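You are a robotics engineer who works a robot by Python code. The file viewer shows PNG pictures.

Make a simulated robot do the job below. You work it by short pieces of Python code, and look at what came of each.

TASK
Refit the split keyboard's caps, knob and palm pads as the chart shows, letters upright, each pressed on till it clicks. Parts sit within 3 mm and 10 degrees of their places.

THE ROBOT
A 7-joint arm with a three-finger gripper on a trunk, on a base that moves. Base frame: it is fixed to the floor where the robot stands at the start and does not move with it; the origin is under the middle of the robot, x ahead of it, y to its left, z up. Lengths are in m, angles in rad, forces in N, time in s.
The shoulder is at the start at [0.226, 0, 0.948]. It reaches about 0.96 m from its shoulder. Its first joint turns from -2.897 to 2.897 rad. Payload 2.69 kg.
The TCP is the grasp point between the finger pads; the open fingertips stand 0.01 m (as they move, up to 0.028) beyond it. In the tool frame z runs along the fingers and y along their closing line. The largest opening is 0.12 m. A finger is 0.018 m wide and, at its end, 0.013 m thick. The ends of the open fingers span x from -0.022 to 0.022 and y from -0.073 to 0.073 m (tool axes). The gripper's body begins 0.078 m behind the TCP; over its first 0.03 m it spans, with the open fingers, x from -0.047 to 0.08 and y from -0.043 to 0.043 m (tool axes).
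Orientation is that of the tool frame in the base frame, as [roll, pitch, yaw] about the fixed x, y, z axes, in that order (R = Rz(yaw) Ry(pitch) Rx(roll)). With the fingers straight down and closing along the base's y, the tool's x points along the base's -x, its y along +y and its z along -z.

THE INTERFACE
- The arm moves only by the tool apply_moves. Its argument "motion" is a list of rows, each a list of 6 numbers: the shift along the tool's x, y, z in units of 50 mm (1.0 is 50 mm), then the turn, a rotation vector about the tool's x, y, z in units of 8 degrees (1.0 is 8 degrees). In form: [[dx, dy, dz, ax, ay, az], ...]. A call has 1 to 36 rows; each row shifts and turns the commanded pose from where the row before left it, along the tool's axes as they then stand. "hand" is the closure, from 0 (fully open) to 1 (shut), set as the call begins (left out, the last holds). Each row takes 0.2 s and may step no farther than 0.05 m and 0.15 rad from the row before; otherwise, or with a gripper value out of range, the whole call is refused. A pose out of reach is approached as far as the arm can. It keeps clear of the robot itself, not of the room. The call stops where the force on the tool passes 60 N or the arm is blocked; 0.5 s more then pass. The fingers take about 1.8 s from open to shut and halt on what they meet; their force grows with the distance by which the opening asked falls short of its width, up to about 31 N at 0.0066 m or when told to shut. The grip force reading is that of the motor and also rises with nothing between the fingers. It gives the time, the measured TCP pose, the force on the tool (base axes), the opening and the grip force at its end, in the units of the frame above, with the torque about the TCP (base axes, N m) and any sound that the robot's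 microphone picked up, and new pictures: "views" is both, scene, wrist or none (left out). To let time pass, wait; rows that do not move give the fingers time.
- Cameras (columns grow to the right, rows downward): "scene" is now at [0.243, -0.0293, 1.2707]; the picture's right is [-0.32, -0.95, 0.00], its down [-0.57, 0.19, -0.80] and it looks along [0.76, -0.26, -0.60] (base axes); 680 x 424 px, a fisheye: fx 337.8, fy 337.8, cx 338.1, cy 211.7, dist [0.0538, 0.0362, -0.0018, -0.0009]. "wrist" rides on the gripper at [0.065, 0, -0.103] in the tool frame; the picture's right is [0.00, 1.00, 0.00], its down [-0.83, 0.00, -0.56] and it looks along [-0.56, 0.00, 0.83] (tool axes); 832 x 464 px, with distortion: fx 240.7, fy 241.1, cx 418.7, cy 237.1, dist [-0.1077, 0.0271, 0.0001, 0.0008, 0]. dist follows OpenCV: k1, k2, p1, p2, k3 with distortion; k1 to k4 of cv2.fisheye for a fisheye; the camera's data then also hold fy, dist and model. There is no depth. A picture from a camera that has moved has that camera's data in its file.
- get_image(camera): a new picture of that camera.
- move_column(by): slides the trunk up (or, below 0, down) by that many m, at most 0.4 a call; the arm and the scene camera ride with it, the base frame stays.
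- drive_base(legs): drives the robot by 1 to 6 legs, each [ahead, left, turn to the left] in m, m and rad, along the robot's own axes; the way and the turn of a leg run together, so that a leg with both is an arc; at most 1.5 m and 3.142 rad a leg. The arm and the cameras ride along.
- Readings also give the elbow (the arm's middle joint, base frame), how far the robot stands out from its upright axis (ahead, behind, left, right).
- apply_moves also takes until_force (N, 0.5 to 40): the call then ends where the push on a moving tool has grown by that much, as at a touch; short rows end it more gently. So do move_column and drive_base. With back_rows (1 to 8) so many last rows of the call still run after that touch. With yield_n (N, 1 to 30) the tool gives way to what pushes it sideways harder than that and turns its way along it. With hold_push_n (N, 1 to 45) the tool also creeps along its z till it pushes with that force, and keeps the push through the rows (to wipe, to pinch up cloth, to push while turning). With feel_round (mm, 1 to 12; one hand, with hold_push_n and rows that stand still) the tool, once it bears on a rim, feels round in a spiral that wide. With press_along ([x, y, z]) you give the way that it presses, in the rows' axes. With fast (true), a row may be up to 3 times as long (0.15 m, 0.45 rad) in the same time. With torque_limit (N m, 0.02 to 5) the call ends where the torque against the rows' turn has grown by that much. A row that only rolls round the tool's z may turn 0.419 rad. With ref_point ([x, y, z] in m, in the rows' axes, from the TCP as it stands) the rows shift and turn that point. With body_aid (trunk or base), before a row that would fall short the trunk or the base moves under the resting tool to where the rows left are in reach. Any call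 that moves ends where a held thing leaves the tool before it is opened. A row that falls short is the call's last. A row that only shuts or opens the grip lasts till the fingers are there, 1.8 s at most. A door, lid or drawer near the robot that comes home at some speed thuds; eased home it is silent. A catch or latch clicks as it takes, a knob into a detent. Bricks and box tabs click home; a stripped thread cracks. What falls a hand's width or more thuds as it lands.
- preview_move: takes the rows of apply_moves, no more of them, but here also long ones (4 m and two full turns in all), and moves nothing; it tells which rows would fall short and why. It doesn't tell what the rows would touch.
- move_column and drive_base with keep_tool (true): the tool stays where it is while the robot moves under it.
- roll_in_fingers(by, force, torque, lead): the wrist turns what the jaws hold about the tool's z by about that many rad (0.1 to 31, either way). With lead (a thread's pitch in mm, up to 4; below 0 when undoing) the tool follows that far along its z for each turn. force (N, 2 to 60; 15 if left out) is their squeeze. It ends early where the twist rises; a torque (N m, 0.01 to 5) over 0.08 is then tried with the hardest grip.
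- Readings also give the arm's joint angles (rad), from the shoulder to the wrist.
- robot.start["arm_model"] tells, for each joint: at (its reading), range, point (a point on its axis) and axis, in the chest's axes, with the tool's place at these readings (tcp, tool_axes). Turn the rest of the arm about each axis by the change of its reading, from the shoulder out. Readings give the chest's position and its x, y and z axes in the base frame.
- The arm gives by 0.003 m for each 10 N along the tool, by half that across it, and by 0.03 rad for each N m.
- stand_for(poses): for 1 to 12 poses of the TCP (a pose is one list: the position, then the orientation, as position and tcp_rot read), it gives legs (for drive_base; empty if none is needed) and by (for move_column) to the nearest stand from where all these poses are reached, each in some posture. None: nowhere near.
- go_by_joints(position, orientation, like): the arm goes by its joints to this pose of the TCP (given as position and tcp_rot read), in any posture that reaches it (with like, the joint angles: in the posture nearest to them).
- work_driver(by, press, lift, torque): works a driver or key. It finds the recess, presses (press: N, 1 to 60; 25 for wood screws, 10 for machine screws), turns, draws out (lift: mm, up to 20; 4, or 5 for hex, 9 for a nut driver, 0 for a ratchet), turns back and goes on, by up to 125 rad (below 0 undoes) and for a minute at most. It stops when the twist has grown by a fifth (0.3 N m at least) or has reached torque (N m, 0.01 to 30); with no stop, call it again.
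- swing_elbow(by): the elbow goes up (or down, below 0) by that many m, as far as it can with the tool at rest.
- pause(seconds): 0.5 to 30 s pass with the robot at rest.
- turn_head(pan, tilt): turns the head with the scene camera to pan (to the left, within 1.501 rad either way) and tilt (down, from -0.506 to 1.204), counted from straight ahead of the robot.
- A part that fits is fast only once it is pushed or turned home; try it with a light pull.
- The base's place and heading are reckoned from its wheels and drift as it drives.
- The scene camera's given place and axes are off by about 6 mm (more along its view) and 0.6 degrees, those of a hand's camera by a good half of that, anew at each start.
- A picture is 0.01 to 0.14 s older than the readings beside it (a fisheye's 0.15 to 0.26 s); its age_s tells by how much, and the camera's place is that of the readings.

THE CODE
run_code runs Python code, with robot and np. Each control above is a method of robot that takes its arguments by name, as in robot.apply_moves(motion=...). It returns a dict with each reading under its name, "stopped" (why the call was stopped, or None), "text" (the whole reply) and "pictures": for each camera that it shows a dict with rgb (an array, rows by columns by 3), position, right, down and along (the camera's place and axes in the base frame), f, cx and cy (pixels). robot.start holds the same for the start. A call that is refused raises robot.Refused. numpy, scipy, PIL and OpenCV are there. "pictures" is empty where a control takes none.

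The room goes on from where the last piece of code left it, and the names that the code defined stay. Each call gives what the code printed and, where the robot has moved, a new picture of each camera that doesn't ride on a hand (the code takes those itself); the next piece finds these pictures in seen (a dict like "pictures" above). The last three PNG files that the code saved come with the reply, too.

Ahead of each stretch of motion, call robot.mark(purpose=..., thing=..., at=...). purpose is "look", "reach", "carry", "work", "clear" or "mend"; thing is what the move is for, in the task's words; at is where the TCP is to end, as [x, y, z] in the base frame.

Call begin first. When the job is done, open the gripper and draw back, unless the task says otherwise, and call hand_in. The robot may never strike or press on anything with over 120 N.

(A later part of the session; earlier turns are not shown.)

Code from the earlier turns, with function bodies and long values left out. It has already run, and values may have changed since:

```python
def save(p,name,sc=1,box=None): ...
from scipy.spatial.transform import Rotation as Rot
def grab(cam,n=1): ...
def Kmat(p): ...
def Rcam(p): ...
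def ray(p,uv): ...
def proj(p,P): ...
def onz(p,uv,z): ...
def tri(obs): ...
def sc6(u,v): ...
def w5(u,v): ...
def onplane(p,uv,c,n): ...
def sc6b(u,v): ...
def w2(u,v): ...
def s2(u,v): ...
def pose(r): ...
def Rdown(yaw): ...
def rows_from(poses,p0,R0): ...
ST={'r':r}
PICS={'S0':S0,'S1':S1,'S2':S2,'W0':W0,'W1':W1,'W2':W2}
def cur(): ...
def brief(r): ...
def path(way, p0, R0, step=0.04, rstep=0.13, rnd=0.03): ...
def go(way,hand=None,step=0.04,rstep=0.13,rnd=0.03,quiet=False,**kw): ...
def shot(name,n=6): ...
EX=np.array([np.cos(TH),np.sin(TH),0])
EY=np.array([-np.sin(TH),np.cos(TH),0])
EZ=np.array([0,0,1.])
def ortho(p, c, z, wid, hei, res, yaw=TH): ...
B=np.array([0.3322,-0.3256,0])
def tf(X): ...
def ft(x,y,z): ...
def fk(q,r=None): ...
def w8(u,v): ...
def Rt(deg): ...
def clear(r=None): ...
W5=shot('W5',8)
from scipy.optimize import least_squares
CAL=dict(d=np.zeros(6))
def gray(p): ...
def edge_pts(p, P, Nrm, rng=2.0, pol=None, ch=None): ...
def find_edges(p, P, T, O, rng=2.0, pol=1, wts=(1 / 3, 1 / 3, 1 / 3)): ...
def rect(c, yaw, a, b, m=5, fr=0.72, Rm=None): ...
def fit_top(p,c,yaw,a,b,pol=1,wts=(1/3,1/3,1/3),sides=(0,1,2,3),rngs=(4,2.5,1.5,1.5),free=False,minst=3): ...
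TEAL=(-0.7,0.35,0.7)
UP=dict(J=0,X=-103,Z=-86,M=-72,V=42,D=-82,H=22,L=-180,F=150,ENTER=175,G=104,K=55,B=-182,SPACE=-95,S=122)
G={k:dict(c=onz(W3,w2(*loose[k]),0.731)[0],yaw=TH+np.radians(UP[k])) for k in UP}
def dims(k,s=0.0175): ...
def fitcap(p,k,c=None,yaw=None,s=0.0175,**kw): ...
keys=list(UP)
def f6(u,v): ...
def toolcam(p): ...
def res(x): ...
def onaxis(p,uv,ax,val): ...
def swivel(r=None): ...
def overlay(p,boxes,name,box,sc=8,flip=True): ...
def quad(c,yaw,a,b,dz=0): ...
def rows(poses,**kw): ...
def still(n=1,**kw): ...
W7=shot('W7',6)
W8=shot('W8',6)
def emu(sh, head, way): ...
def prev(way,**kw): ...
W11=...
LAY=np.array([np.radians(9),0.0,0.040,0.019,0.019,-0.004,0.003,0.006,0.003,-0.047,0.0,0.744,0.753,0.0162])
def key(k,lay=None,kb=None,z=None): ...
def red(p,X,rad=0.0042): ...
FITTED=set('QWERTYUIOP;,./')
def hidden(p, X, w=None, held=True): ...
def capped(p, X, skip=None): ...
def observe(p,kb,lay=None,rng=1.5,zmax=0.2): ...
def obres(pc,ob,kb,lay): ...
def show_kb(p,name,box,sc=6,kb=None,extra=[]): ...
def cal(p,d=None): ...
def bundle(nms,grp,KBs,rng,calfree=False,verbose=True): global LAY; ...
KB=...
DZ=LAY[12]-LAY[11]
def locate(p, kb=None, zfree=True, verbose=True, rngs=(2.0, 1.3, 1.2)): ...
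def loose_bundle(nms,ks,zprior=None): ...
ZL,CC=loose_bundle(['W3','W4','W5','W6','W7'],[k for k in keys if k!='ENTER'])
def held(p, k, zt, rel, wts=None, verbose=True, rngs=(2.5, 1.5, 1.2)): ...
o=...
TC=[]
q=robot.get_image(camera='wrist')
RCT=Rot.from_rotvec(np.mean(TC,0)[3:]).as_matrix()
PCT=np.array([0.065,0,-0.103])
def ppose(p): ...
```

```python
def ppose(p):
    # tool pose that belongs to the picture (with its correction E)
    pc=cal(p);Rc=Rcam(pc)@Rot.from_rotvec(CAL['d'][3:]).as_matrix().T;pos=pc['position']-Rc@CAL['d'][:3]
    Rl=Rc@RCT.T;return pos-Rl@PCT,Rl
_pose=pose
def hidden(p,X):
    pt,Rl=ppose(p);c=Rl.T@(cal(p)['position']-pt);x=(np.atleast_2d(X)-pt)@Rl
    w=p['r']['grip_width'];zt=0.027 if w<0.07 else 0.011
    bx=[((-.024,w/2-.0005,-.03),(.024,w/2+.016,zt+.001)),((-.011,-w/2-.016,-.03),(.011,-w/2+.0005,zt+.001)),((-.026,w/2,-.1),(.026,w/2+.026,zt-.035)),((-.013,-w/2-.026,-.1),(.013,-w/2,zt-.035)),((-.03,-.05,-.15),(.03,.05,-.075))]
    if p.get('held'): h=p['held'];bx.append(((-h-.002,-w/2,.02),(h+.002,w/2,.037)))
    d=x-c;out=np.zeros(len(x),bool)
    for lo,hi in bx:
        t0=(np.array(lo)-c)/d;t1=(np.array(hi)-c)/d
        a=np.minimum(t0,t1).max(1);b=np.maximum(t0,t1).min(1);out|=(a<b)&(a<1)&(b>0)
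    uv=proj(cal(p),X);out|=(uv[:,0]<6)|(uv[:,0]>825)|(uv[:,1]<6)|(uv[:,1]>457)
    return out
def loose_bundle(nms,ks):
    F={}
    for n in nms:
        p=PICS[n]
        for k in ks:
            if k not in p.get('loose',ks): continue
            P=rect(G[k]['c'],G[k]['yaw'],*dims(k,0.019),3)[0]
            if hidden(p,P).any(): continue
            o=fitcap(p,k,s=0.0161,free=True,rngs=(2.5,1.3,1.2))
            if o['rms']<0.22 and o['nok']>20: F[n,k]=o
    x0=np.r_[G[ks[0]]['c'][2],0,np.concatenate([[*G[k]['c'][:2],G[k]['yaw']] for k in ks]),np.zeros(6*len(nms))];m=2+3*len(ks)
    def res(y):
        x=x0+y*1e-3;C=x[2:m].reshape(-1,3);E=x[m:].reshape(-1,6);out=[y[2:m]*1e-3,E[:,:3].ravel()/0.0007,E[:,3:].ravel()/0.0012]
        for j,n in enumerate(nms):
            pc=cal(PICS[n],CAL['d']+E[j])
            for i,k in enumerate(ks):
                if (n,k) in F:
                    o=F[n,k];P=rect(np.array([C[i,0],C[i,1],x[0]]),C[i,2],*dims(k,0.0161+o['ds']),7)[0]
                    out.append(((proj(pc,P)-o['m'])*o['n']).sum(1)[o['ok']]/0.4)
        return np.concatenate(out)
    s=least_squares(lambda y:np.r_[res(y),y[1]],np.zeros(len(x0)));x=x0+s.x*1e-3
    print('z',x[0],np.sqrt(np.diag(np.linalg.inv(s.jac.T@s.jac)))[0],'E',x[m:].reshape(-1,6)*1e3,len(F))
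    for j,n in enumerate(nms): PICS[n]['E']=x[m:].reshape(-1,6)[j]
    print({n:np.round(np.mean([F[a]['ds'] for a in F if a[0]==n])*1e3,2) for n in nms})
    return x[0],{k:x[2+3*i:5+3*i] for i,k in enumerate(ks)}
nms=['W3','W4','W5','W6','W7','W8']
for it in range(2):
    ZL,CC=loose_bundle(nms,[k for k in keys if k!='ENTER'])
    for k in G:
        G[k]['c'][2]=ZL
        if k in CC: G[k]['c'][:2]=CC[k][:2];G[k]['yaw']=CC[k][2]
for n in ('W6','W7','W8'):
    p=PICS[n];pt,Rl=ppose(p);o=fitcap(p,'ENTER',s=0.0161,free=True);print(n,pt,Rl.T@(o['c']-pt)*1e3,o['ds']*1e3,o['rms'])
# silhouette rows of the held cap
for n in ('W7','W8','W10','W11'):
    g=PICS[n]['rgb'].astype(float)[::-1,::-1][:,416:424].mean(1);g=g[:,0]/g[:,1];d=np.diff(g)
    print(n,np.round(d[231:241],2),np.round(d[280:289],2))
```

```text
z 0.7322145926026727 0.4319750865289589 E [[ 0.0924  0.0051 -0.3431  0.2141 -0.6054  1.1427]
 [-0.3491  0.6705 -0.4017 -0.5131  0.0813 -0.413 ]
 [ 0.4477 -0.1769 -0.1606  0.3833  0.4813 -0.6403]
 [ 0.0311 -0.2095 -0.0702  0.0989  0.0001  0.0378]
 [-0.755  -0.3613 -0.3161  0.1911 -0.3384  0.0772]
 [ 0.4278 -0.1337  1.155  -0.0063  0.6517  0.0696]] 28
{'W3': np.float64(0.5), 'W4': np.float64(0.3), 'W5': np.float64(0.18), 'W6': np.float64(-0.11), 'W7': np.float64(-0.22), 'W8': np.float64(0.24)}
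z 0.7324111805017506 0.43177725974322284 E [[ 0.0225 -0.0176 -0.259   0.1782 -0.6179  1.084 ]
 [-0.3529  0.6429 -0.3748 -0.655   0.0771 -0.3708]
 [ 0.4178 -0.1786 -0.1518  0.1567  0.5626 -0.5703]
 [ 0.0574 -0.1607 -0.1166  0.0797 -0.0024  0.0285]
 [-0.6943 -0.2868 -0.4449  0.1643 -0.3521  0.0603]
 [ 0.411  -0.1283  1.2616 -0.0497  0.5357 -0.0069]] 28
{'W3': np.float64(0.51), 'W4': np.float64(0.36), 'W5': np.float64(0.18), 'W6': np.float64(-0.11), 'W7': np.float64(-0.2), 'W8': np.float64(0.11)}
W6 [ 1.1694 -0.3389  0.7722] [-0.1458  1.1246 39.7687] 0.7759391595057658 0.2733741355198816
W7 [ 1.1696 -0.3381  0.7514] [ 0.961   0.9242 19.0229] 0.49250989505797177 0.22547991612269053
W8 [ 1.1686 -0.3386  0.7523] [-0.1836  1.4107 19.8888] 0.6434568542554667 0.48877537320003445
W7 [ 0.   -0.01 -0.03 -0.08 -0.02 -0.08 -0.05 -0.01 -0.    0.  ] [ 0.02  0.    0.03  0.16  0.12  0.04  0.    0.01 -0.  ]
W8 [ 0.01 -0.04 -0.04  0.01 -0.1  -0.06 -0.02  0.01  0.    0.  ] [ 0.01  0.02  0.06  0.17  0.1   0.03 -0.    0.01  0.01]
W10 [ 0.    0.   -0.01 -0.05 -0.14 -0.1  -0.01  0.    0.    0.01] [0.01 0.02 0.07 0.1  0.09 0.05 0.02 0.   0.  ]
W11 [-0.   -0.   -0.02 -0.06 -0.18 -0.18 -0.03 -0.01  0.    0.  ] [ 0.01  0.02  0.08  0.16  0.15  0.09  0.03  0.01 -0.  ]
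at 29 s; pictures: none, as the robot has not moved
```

```python
LAY[12]=0.7564;LAY[11]=LAY[12]-DZ
def aim(p,k,t,rel,up,verbose=True):
    # pose (in the picture's reading frame) that puts the held cap's top centre 'up' above its seat
    c,y=key(k,None,p['kb']);c=c+EZ*(p['dz']+up);R=Rdown(y-rel);return c-R@t,R
def relmove(p,targets,**kw):
    # rows relative to the tool pose belonging to picture p
    p0,R0=ppose(p);r=robot.apply_moves(motion=rows_from(targets,p0,R0),**kw);ST['r']=r
    if r['stopped']: print('STOPPED',r['stopped'])
    return r
def misfit(p,k,t,rel):
    pt,Rl=ppose(p);c,y=key(k,None,p['kb']);c=c+EZ*p['dz'];e=pt+Rl@t-c
    yaw=np.arctan2(Rl[1,1],Rl[0,1])-np.pi/2+rel;et=Rdown(y-rel).T@e*1e3
    print('  cap off: tool x %.2f y %.2f, above seat %.2f mm, yaw %.2f deg, tilt'%(et[0],et[1],-et[2],np.degrees((yaw-y+np.pi)%(2*np.pi)-np.pi)),np.degrees(Rl[:2,2]))
    return et
locate(W11);tE=np.array([0.0003,0.0004,0.0197]);relE=np.pi/2
misfit(W11,'ENTER',tE,relE)
a=aim(W11,'ENTER',tE,relE,0.009);p0,R0=ppose(W11)
r=relmove(W11,path([a],p0,R0,step=0.025));brief(r)
def kshot(name,hl=0.009,n=6):
    p=shot(name,n);p['fitted']=set(FITTED);p['held']=hl;locate(p);return p
W12=kshot('W12',0.0135);misfit(W12,'ENTER',tE,relE)
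show_kb(W12,'w2.png',(230,200,520,464))
```

```text
kb shift mm [ 0.2549 -0.2922] yaw 0.04 dz -0.46 sd [0.0798 0.0407 0.9192 0.1547] rms 0.49 dfgvbseETYR
  cap off: tool x -3.49 y 0.77, above seat 54.61 mm, yaw -0.21 deg, tilt [0.0783 0.0695]
t 29.9 p [0.7621, -0.3015, 0.7861] rot [3.141, -0.001, 1.853] F [0.0, 0.9, 0.3] T [0.02, 0.01, 0.01] w 0.0175 17.9 
  q [-2.086, 1.593, 1.611, 2.501, 1.592, 1.527, -2.154] el [0.4083, -0.2313, 1.0356] tr 0.004 
  kb shift mm [-0.4303 -0.3081] yaw -0.04 dz -0.42 sd [0.0806 0.0363 0.9208 0.1252] rms 0.53 fgvbsETYR
  cap off: tool x 0.51 y -0.51, above seat 8.76 mm, yaw -0.21 deg, tilt [0.1226 0.1891]
at 30 s; pictures: scene, w2.png
```

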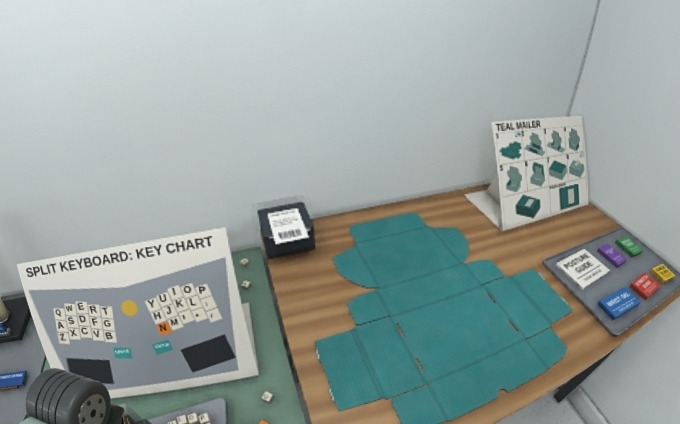

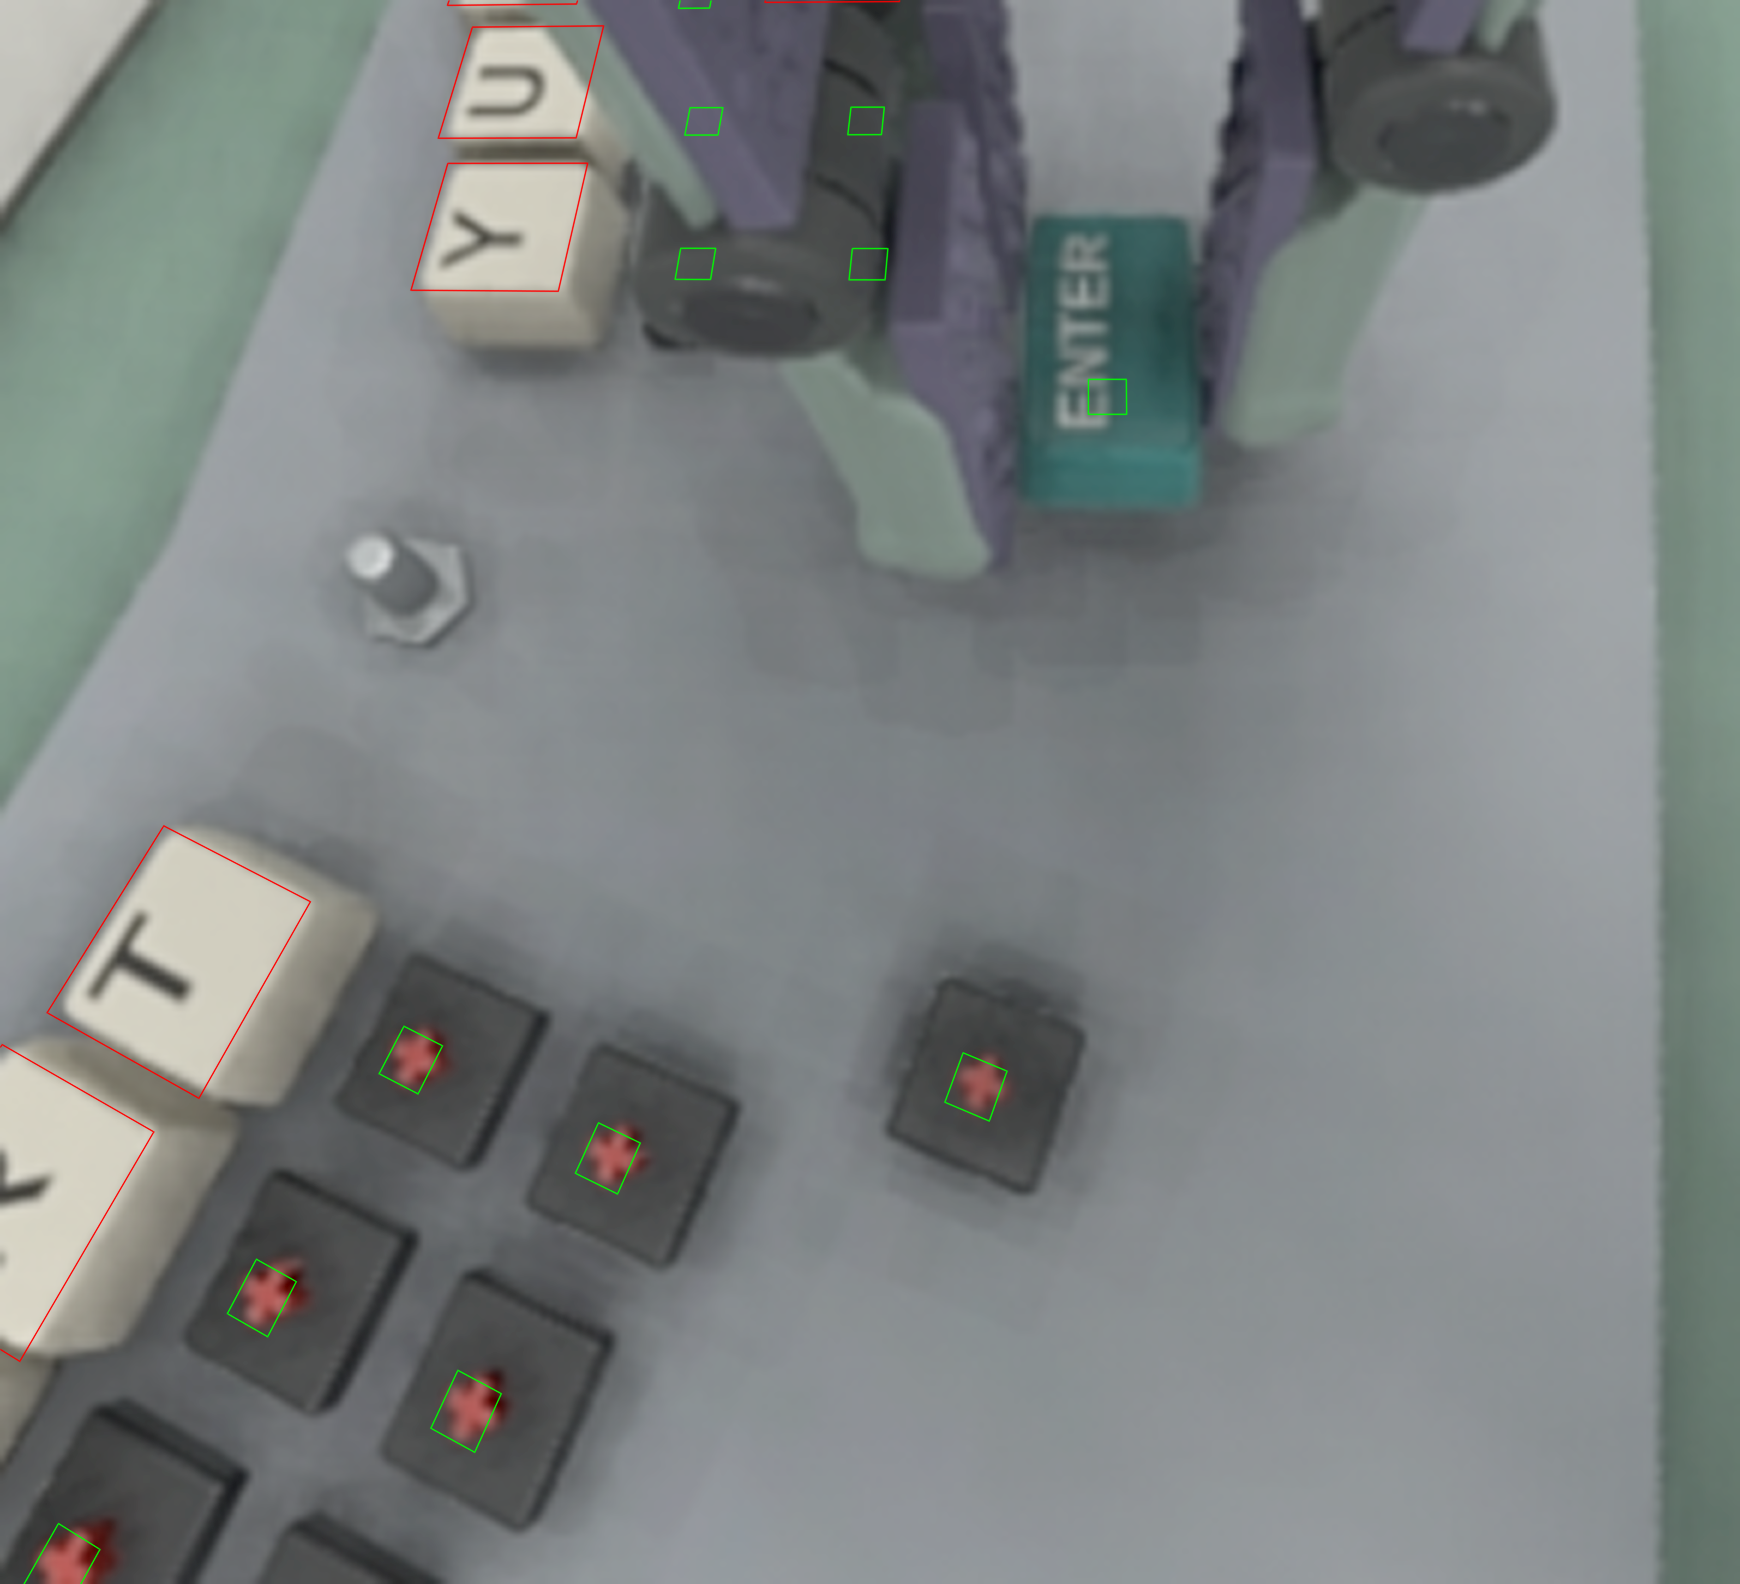

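```python
robot.mark(purpose='work',thing='thumb cap ENTER',at=list(aim(W12,'ENTER',tE,relE,0)[0]))
tg=[aim(W12,'ENTER',tE,relE,u*1e-3) for u in (7,6,5,4,3,2,1,0,-1)]
r=relmove(W12,tg,until_force=3.0);brief(r)
W13=kshot('W13',0.0135);misfit(W13,'ENTER',tE,relE)
save(np.hstack([W12['rgb'][::-1,::-1][200:330,350:480],W13['rgb'][::-1,::-1][200:330,350:480]]),'w2.png',7)
```

```text
t 31.9 p [0.7617, -0.303, 0.777] rot [-3.131, 0.0, 1.863] F [-1.1, -0.2, 2.9] T [-0.02, 0.05, -0.01] w 0.0175 17.9 
  q [-2.073, 1.587, 1.639, 2.492, 1.607, 1.524, -2.164] el [0.4118, -0.2266, 1.0319] tr 0.004 
  kb shift mm [-0.506   0.5525] yaw -0.08 dz 0.60 sd [0.0769 0.0343 0.8858 0.1097] rms 0.54 fgvbsETYR
  cap off: tool x -0.20 y -0.48, above seat 0.17 mm, yaw 0.28 deg, tilt [-0.4667 -0.1984]
at 32 s; pictures: scene, w2.png
```

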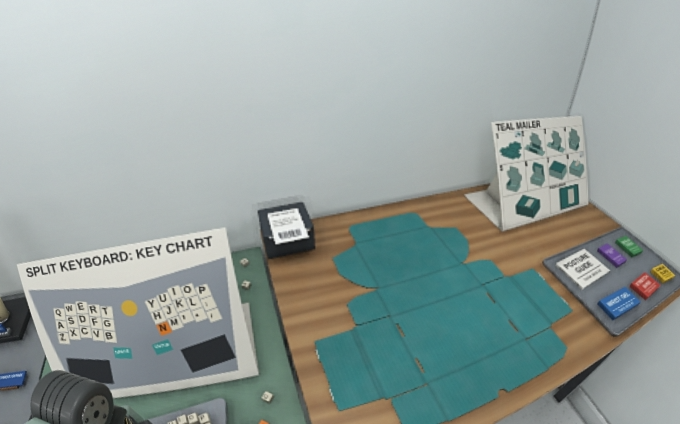

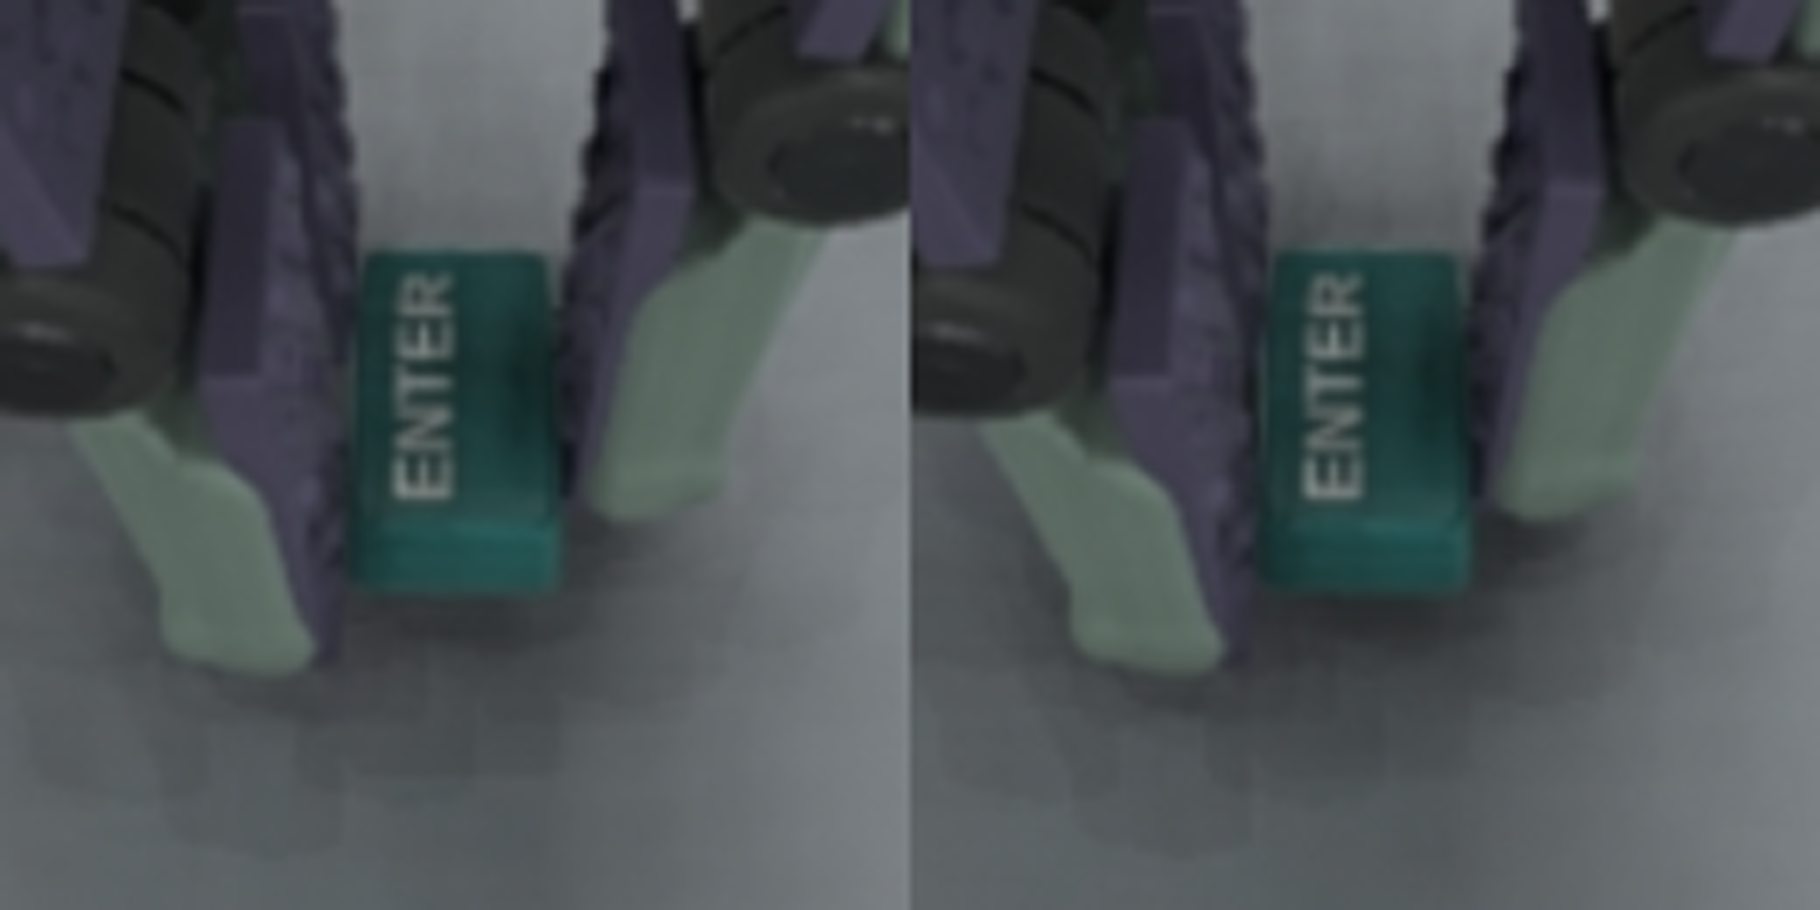

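```python
print(r['text'])
r=robot.apply_moves(motion=[[0,0,0.02,0,0,0]]*4,until_force=9.0);ST['r']=r;print(r['text'])
W14=kshot('W14',0.0135);misfit(W14,'ENTER',tE,relE)
save(np.hstack([W13['rgb'][::-1,::-1][200:330,350:480],W14['rgb'][::-1,::-1][200:330,350:480]]),'w2.png',7)
```

```text
time: 31.9
position: [0.7617, -0.303, 0.777]
tcp_rot: [-3.131, 0.0, 1.863]
contact_force: [-1.1, -0.2, 2.9]
ft_torque: [-0.02, 0.05, -0.01]
grip_width: 0.0175
grip_force: 17.9
joint angles: [-2.073, 1.587, 1.639, 2.492, 1.607, 1.524, -2.164]
elbow: [0.4118, -0.2266, 1.0319]
joints allow a turn about the tool's z of: [5.061, -0.873]
trunk travel left (down, up): [-0.609, 0.004]
robot x, y, heading: [0.3656, -0.567, 0.119]
stands out: [0.474, 0.306, 0.395, 0.306]
chest position: [0.4918, -0.5528, 1.0309]
chest axes: [[0.9932, 0.1161, 0.0001], [-0.1161, 0.9932, 0.0001], [-0.0001, -0.0001, 1.0]]
head pan, tilt: [-0.325, 0.641]
time: 33.5
position: [0.7615, -0.3021, 0.7752]
tcp_rot: [-3.134, 0.0, 1.862]
contact_force: [-0.2, 0.3, 1.0]
ft_torque: [0.0, 0.0, -0.01]
grip_width: 0.0175
grip_force: 18.0
joint angles: [-2.077, 1.587, 1.642, 2.496, 1.614, 1.52, -2.166]
elbow: [0.4087, -0.2301, 1.0331]
joints allow a turn about the tool's z of: [5.061, -0.873]
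trunk travel left (down, up): [-0.607, 0.006]
robot x, y, heading: [0.3656, -0.567, 0.119]
stands out: [0.473, 0.306, 0.395, 0.306]
chest position: [0.4919, -0.5527, 1.0307]
chest axes: [[0.9932, 0.1162, 0.0], [-0.1162, 0.9932, 0.0], [0.0, 0.0, 1.0]]
head pan, tilt: [-0.325, 0.641]
heard: snap
stopped in row 4: the force on the tool changed by as much as was asked; the commanded pose now lies on the row's line, as far along as the tool got
  kb shift mm [1.0786 0.2019] yaw 0.04 dz -0.34 sd [0.0737 0.0336 0.8189 0.1058] rms 0.42 fgvbsETYR
  cap off: tool x -0.46 y -0.83, above seat -0.73 mm, yaw 0.26 deg, tilt [-0.2837 -0.1184]
at 33 s; pictures: scene, w2.png
```

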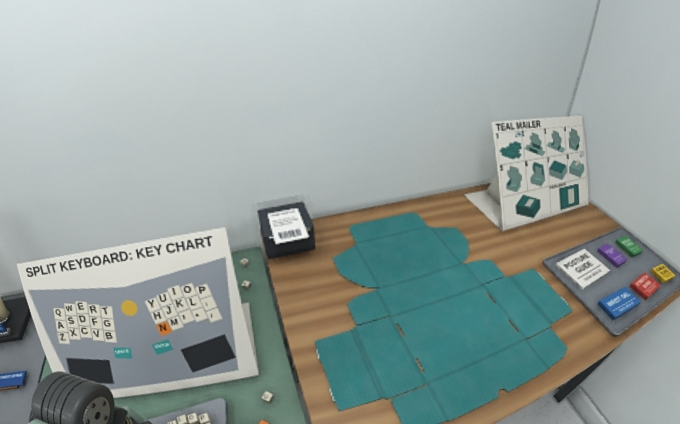

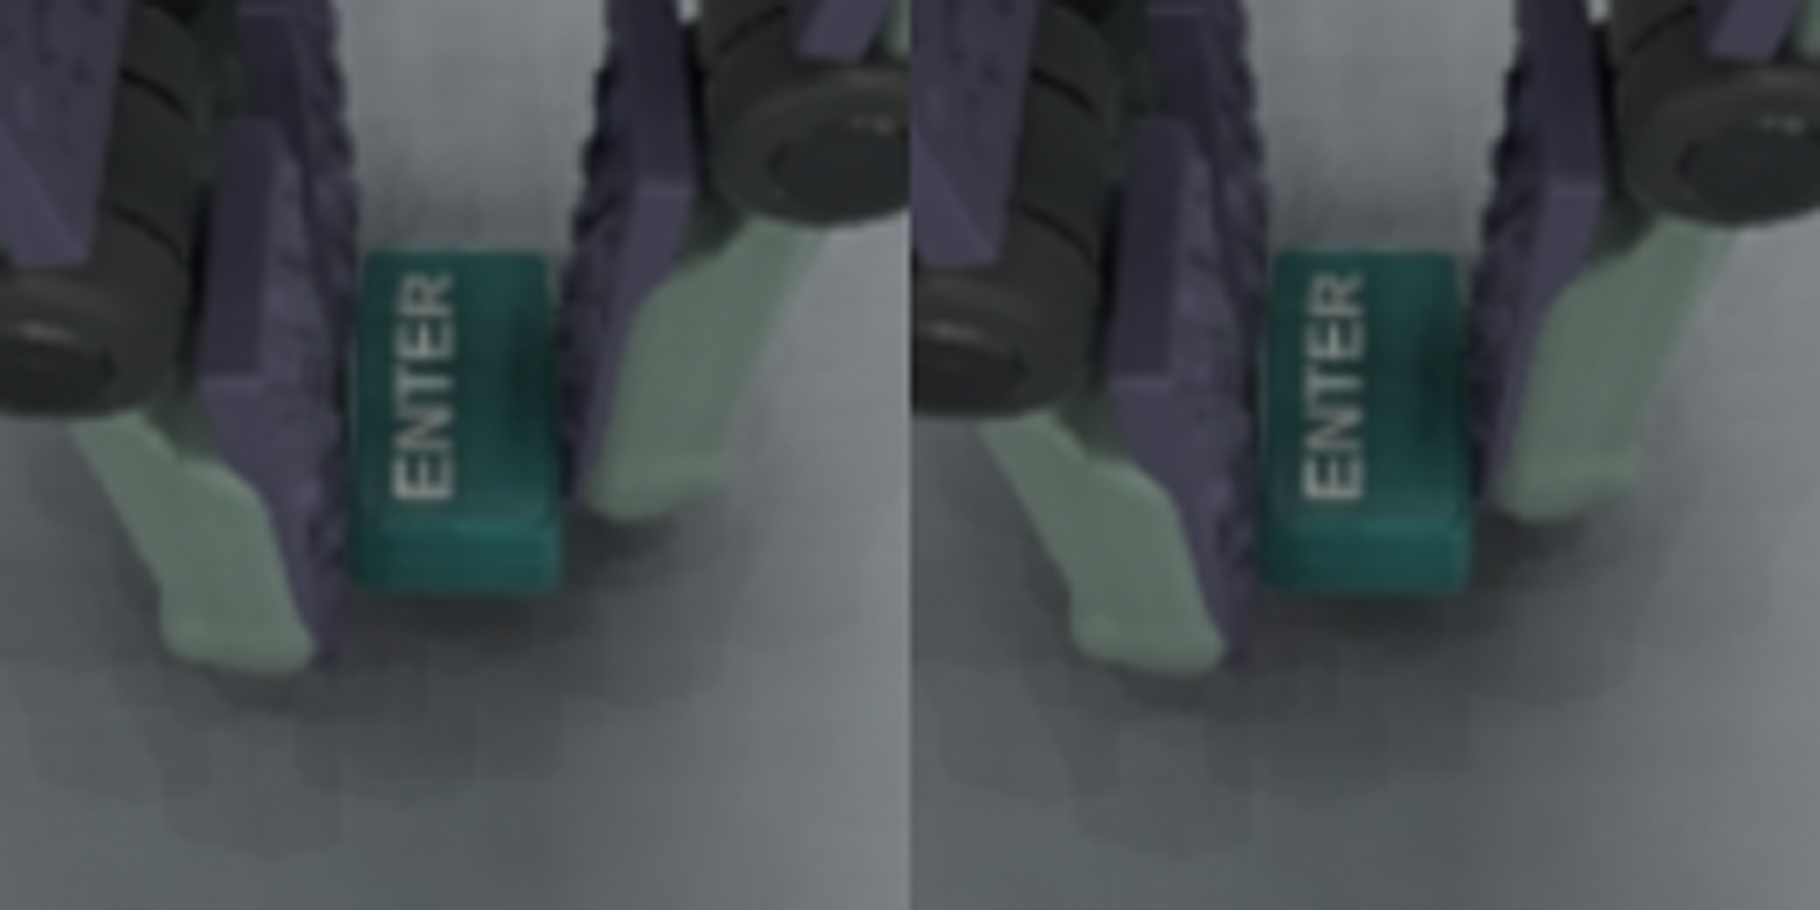

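```python
r=robot.apply_moves(motion=[[0,0,-0.014,0,0,0],[0,0,-0.012,0,0,0],[0]*6,[0]*6]);ST['r']=r;brief(r)
W15=kshot('W15',0.0135);misfit(W15,'ENTER',tE,relE)
```

```text
t 34.3 p [0.7616, -0.302, 0.7752] rot [-3.132, 0.002, 1.862] F [-1.4, -2.5, -2.1] T [-0.06, -0.01, 0.0] w 0.0175 17.8 
  q [-2.077, 1.587, 1.642, 2.494, 1.611, 1.52, -2.162] el [0.4119, -0.2281, 1.0353] tr 0.006 ['mean force: [-0.7, -2.31, -3.08]']
  kb shift mm [ 0.2849 -0.9834] yaw -0.07 dz 0.05 sd [0.0739 0.0334 0.8192 0.1066] rms 0.50 fgvbsETYR
  cap off: tool x -0.47 y -0.81, above seat -0.58 mm, yaw 0.25 deg, tilt [-0.4299 -0.2868]
at 34 s; pictures: scene
```

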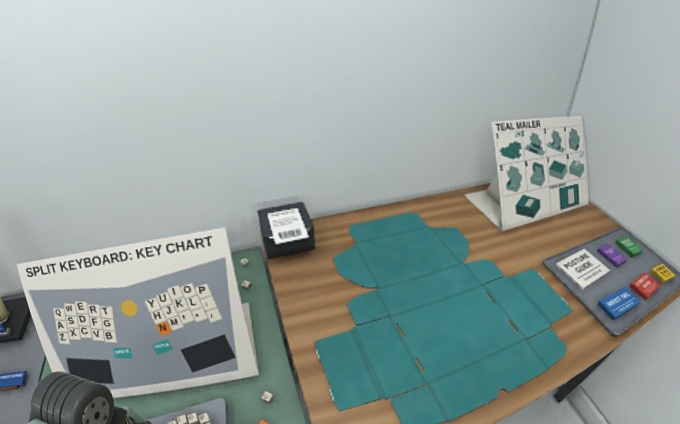

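```python
FITTED.add('ENTER');LOOSE=set(UP)-{'ENTER'}
GREEN=(-1.0,1.0,0.0)
LN=np.array([[0.7785,0.045,0.7215],[0.958,0.005,0.7215]])
LY=[np.linspace(-0.22,0.17,40),np.linspace(-0.27,0.25,40)]
def linepts(i,ln,y=None):
    y=LY[i] if y is None else y
    return B+(ln[0]+ln[1]*y)[:,None]*EX+y[:,None]*EY+ln[2]*EZ
def obs_lines(p,rng):
    out=[]
    for i in (0,1):
        P=linepts(i,LN[i]);T=np.tile(EY,(len(P),1));O=np.tile(EX*(1 if i else -1),(len(P),1))
        pc=cal(p);v=P-pc['position'];ok=(v@pc['along'])/np.linalg.norm(v,axis=1)>0.55
        ok&=~(hidden(p,P+O*.003)|hidden(p,P-O*.003))
        m,n,st=find_edges(p,P,T,O,rng,1,GREEN);ok&=st>2.0
        out.append((m,n,ok))
    return out
def soft(e): return e*np.sqrt(2/(np.sqrt(1+e*e)+1))
def gn(res,n,its=8):
    y=np.zeros(n)
    for it in range(its):
        r0=res(y);Jm=np.stack([(res(y+np.eye(n)[i]*1e-3)-r0)/1e-3 for i in range(n)],1)
        dy=np.linalg.lstsq(Jm,-r0,rcond=None)[0];y+=dy*0.9
        if np.abs(dy).max()<0.01: break
    return y,np.sqrt(np.diag(np.linalg.inv(Jm.T@Jm))),r0
nms=['W3','W4','W5','W6','W7','W8']
for rng in (5,2.5,1.5):
    OL=[obs_lines(PICS[n],rng) for n in nms];L0=LN.copy()
    def res(y):
        ln=L0+y.reshape(2,3)*1e-3
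        return np.concatenate([soft(((proj(cal(PICS[n]),linepts(i,ln[i]))-o[i][0])*o[i][1]).sum(1)[o[i][2]]/0.4) for n,o in zip(nms,OL) for i in (0,1)])
    y,sd,r0=gn(res,6);LN=L0+y.reshape(2,3)*1e-3
    print(LN,sd,np.sqrt(np.mean(r0**2)))
for n,o in zip(nms,OL): print(n,[(int(o[i][2].sum()),np.round(np.median(((proj(cal(PICS[n]),linepts(i,LN[i]))-o[i][0])*o[i][1]).sum(1)[o[i][2]]),2)) for i in (0,1)])
bx=[]
p=W12
for k in 'TYR':
    c,y=key(k,None,p['kb']);c=c+EZ*p['dz'];bx+=[(quad(c,y,.0175,.0175,-0.012),(255,255,0)),(quad(c,y,.0175,.0175,-0.011),(0,255,255))]
for k in 'GBFV':
    c,y=key(k,None,p['kb']);c=c+EZ*p['dz'];bx+=[(quad(c,y,.014,.014,-0.012),(255,255,0)),(quad(c,y,.014,.014,-0.016),(0,255,255)),(quad(c,y,.004,.004,-0.008),(0,255,0))]
overlay(p,bx,'w2.png',(225,320,365,464),12)
```

```text
[[0.7798 0.0462 0.7244]
 [0.9636 0.0105 0.7203]] [0.0969 0.7499 0.4883 0.2115 0.8015 0.2336] 0.998316599012311
[[0.7798 0.047  0.724 ]
 [0.9631 0.0096 0.7208]] [0.0962 0.7567 0.5039 0.198  0.7138 0.2154] 0.9959587861756357
[[0.7798 0.0464 0.7245]
 [0.9632 0.0097 0.7208]] [0.0963 0.763  0.5137 0.1976 0.7097 0.2152] 0.8146563837608534
W3 [(40, np.float64(-0.02)), (35, np.float64(0.07))]
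W4 [(13, np.float64(0.06)), (16, np.float64(0.04))]
W5 [(11, np.float64(-0.19)), (14, np.float64(-0.4))]
W6 [(10, np.float64(0.36)), (12, np.float64(0.14))]
W7 [(2, np.float64(1.19)), (11, np.float64(0.65))]
W8 [(5, np.float64(-0.58)), (13, np.float64(-0.35))]
at 34 s; pictures: w2.png
```

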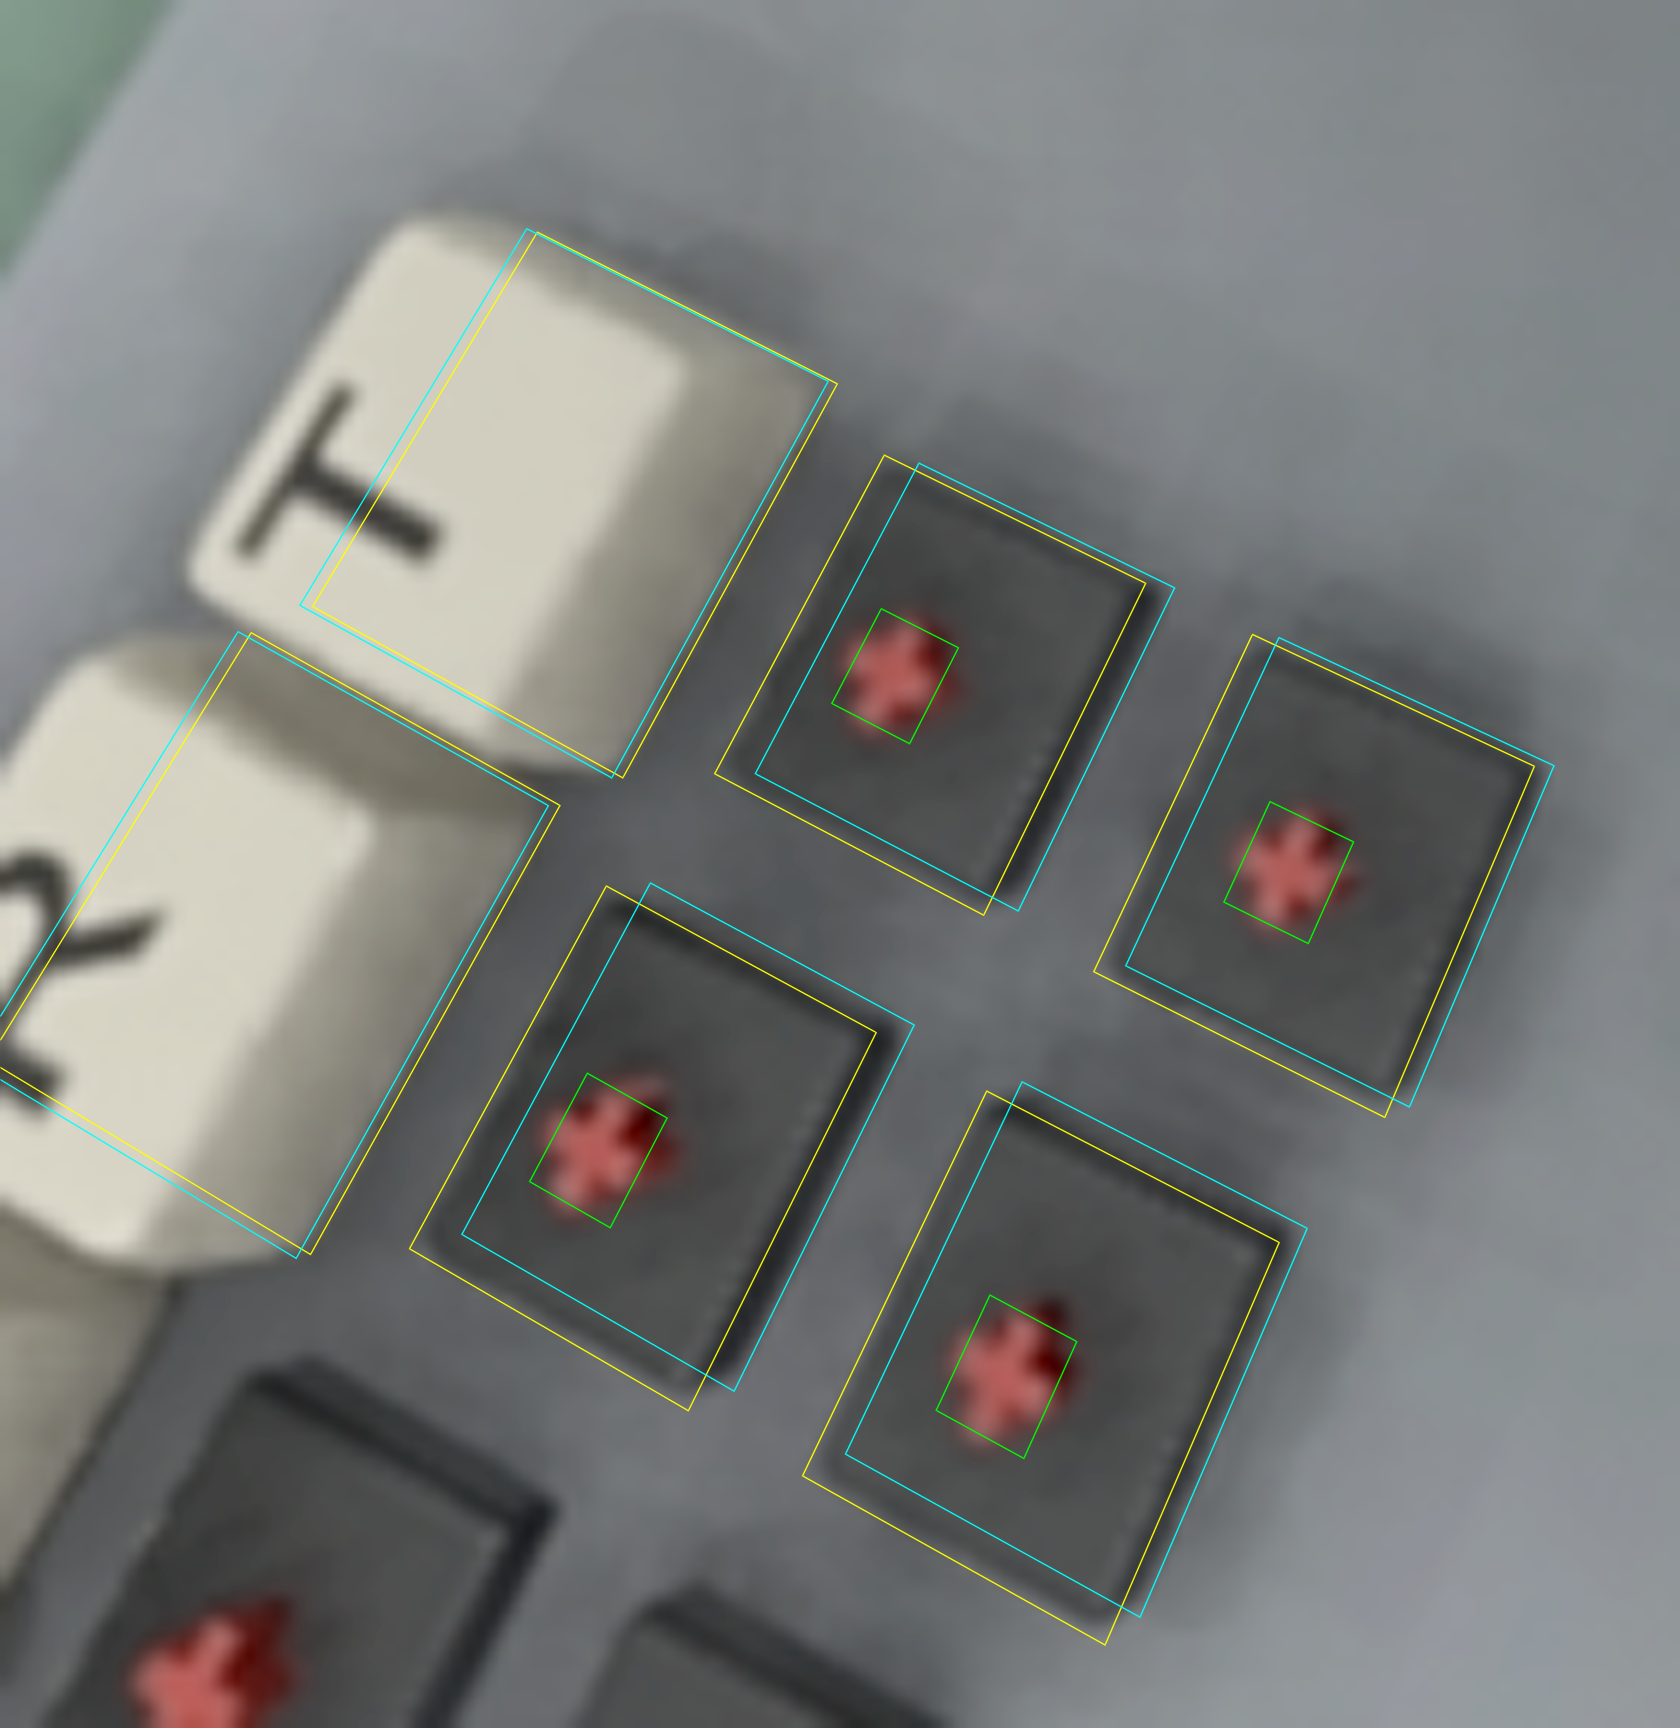

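```python
def obs_caps(p,ks,rngs=(2.5,1.3,1.2)):
    F={}
    for k in ks:
        P=rect(G[k]['c'],G[k]['yaw'],*dims(k,0.019),3)[0];pc=cal(p);v=G[k]['c']-pc['position']
        if v@pc['along']/np.linalg.norm(v)<0.55 or hidden(p,P).any(): continue
        o=fitcap(p,k,s=0.0161,free=True,rngs=rngs,**({'wts':None} if 0 else {})) if k!='N' else fit_top(p,G[k]['c'],G[k]['yaw'],.0161,.0161,wts=(0.8,0,0),rngs=rngs,free=True)
        if o['rms']<(0.22 if len(k)==1 else 0.3) and o['nok']>20 and abs(o['ds'])<0.0012: F[k]=o
    return F
def capres(pc,k,o,c,yaw):
    P=rect(c,yaw,*dims(k,0.0161+o['ds']),7)[0];return soft(((proj(pc,P)-o['m'])*o['n']).sum(1)[o['ok']]/(0.4 if len(k)==1 else 0.8))
def lineres(pc,o,ln): return [soft(((proj(pc,linepts(i,ln[i]))-o[i][0])*o[i][1]).sum(1)[o[i][2]]/0.45) for i in (0,1)]
ks=sorted(LOOSE)
for it in range(2):
    FF=[obs_caps(PICS[n],ks) for n in nms];OL=[obs_lines(PICS[n],2.5) for n in nms]
    x0=np.r_[ZL,LN.ravel(),np.concatenate([[*G[k]['c'][:2],G[k]['yaw']] for k in ks]),np.concatenate([PICS[n]['E'] for n in nms])];m=7+3*len(ks)
    def res(y):
        x=x0+y*1e-3;C=x[7:m].reshape(-1,3);E=x[m:].reshape(-1,6);out=[y[:m]*1e-2,E[:,:3].ravel()/0.0007,E[:,3:].ravel()/0.0012]
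        for j,n in enumerate(nms):
            pc=cal(PICS[n],CAL['d']+E[j]);out+=lineres(pc,OL[j],x[1:7].reshape(2,3))
            out+=[capres(pc,k,FF[j][k],np.r_[C[i,:2],x[0]],C[i,2]) for i,k in enumerate(ks) if k in FF[j]]
        return np.concatenate(out)
    y,sd,r0=gn(res,len(x0),5);x=x0+y*1e-3;ZL=x[0];LN=x[1:7].reshape(2,3)
    for i,k in enumerate(ks): G[k]=dict(c=np.r_[x[7+3*i:9+3*i],ZL],yaw=x[9+3*i])
    for j,n in enumerate(nms): PICS[n]['E']=x[m:].reshape(-1,6)[j]
print(ZL,sd[0],LN,np.sqrt(np.mean(r0**2)),x[m:].reshape(-1,6)*1e3)
print({n:np.round(np.mean([o['ds'] for k,o in F.items() if len(k)==1])*1e3,2) for n,F in zip(nms,FF)})
G['ENTER']['c'][2]=ZL
for n in ('W6','W7','W8'):
    p=PICS[n];pt,Rl=ppose(p);o=fitcap(p,'ENTER',s=0.0161,free=True);print(n,pt,Rl.T@(o['c']-pt)*1e3,o['ds']*1e3,o['rms'])
def toolview(p):
    q=dict(p);q.pop('E',None);q['position']=PCT.copy();q['right'],q['down'],q['along']=RCT.T;return q
tc=cal(toolview(W5))
for uv,xx in (((375,688),.022),((388,505),.004),((395,432),-.004),((408,285),-.022),((757,555),.009),((738,402),-.009)):
    print(xx,onaxis(tc,f6(*uv),0,xx)*1e3)
```

```text
0.7325336624704482 0.4098335861970782 [[0.7801 0.0464 0.7252]
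 [0.9631 0.0103 0.721 ]] 0.3920916626740516 [[-0.0037 -0.0492  0.0308 -0.0872 -0.4902  0.774 ]
 [-0.4239  0.566  -0.1554 -0.9602 -0.1679 -0.0419]
 [ 0.1103 -0.2889  0.1274 -0.4866  1.4096  0.0291]
 [ 0.1803 -0.0329 -0.2286  0.4665 -0.4111 -0.484 ]
 [-0.1654  0.0513 -1.5147 -0.0177 -0.3923  0.143 ]
 [ 0.2526 -0.1771  1.7497  0.0505  0.1676 -0.2781]]
{'W3': np.float64(0.53), 'W4': np.float64(0.33), 'W5': np.float64(0.14), 'W6': np.float64(-0.17), 'W7': np.float64(-0.03), 'W8': np.float64(0.01)}
W6 [ 1.1693 -0.3389  0.7723] [-0.1533  1.1241 39.7864] 0.7767591915208085 0.2746811917385628
W7 [ 1.1691 -0.3383  0.7525] [ 0.4654  0.9164 19.9885] 0.6624599039609078 0.21372981924800807
W8 [ 1.1688 -0.3384  0.7519] [ 0.1284  1.4143 19.3277] 0.5650725739049788 0.48748772654401
0.022 [[22.     18.8554 25.4173]]
0.004 [[ 4.     18.7938 24.9105]]
-0.004 [[-4.     18.6321 24.9481]]
-0.022 [[-22.      18.4736  25.4876]]
0.009 [[  9.     -16.6789  25.0933]]
-0.009 [[ -9.     -16.2479  27.5298]]
at 34 s; pictures: none, as the robot has not moved
```

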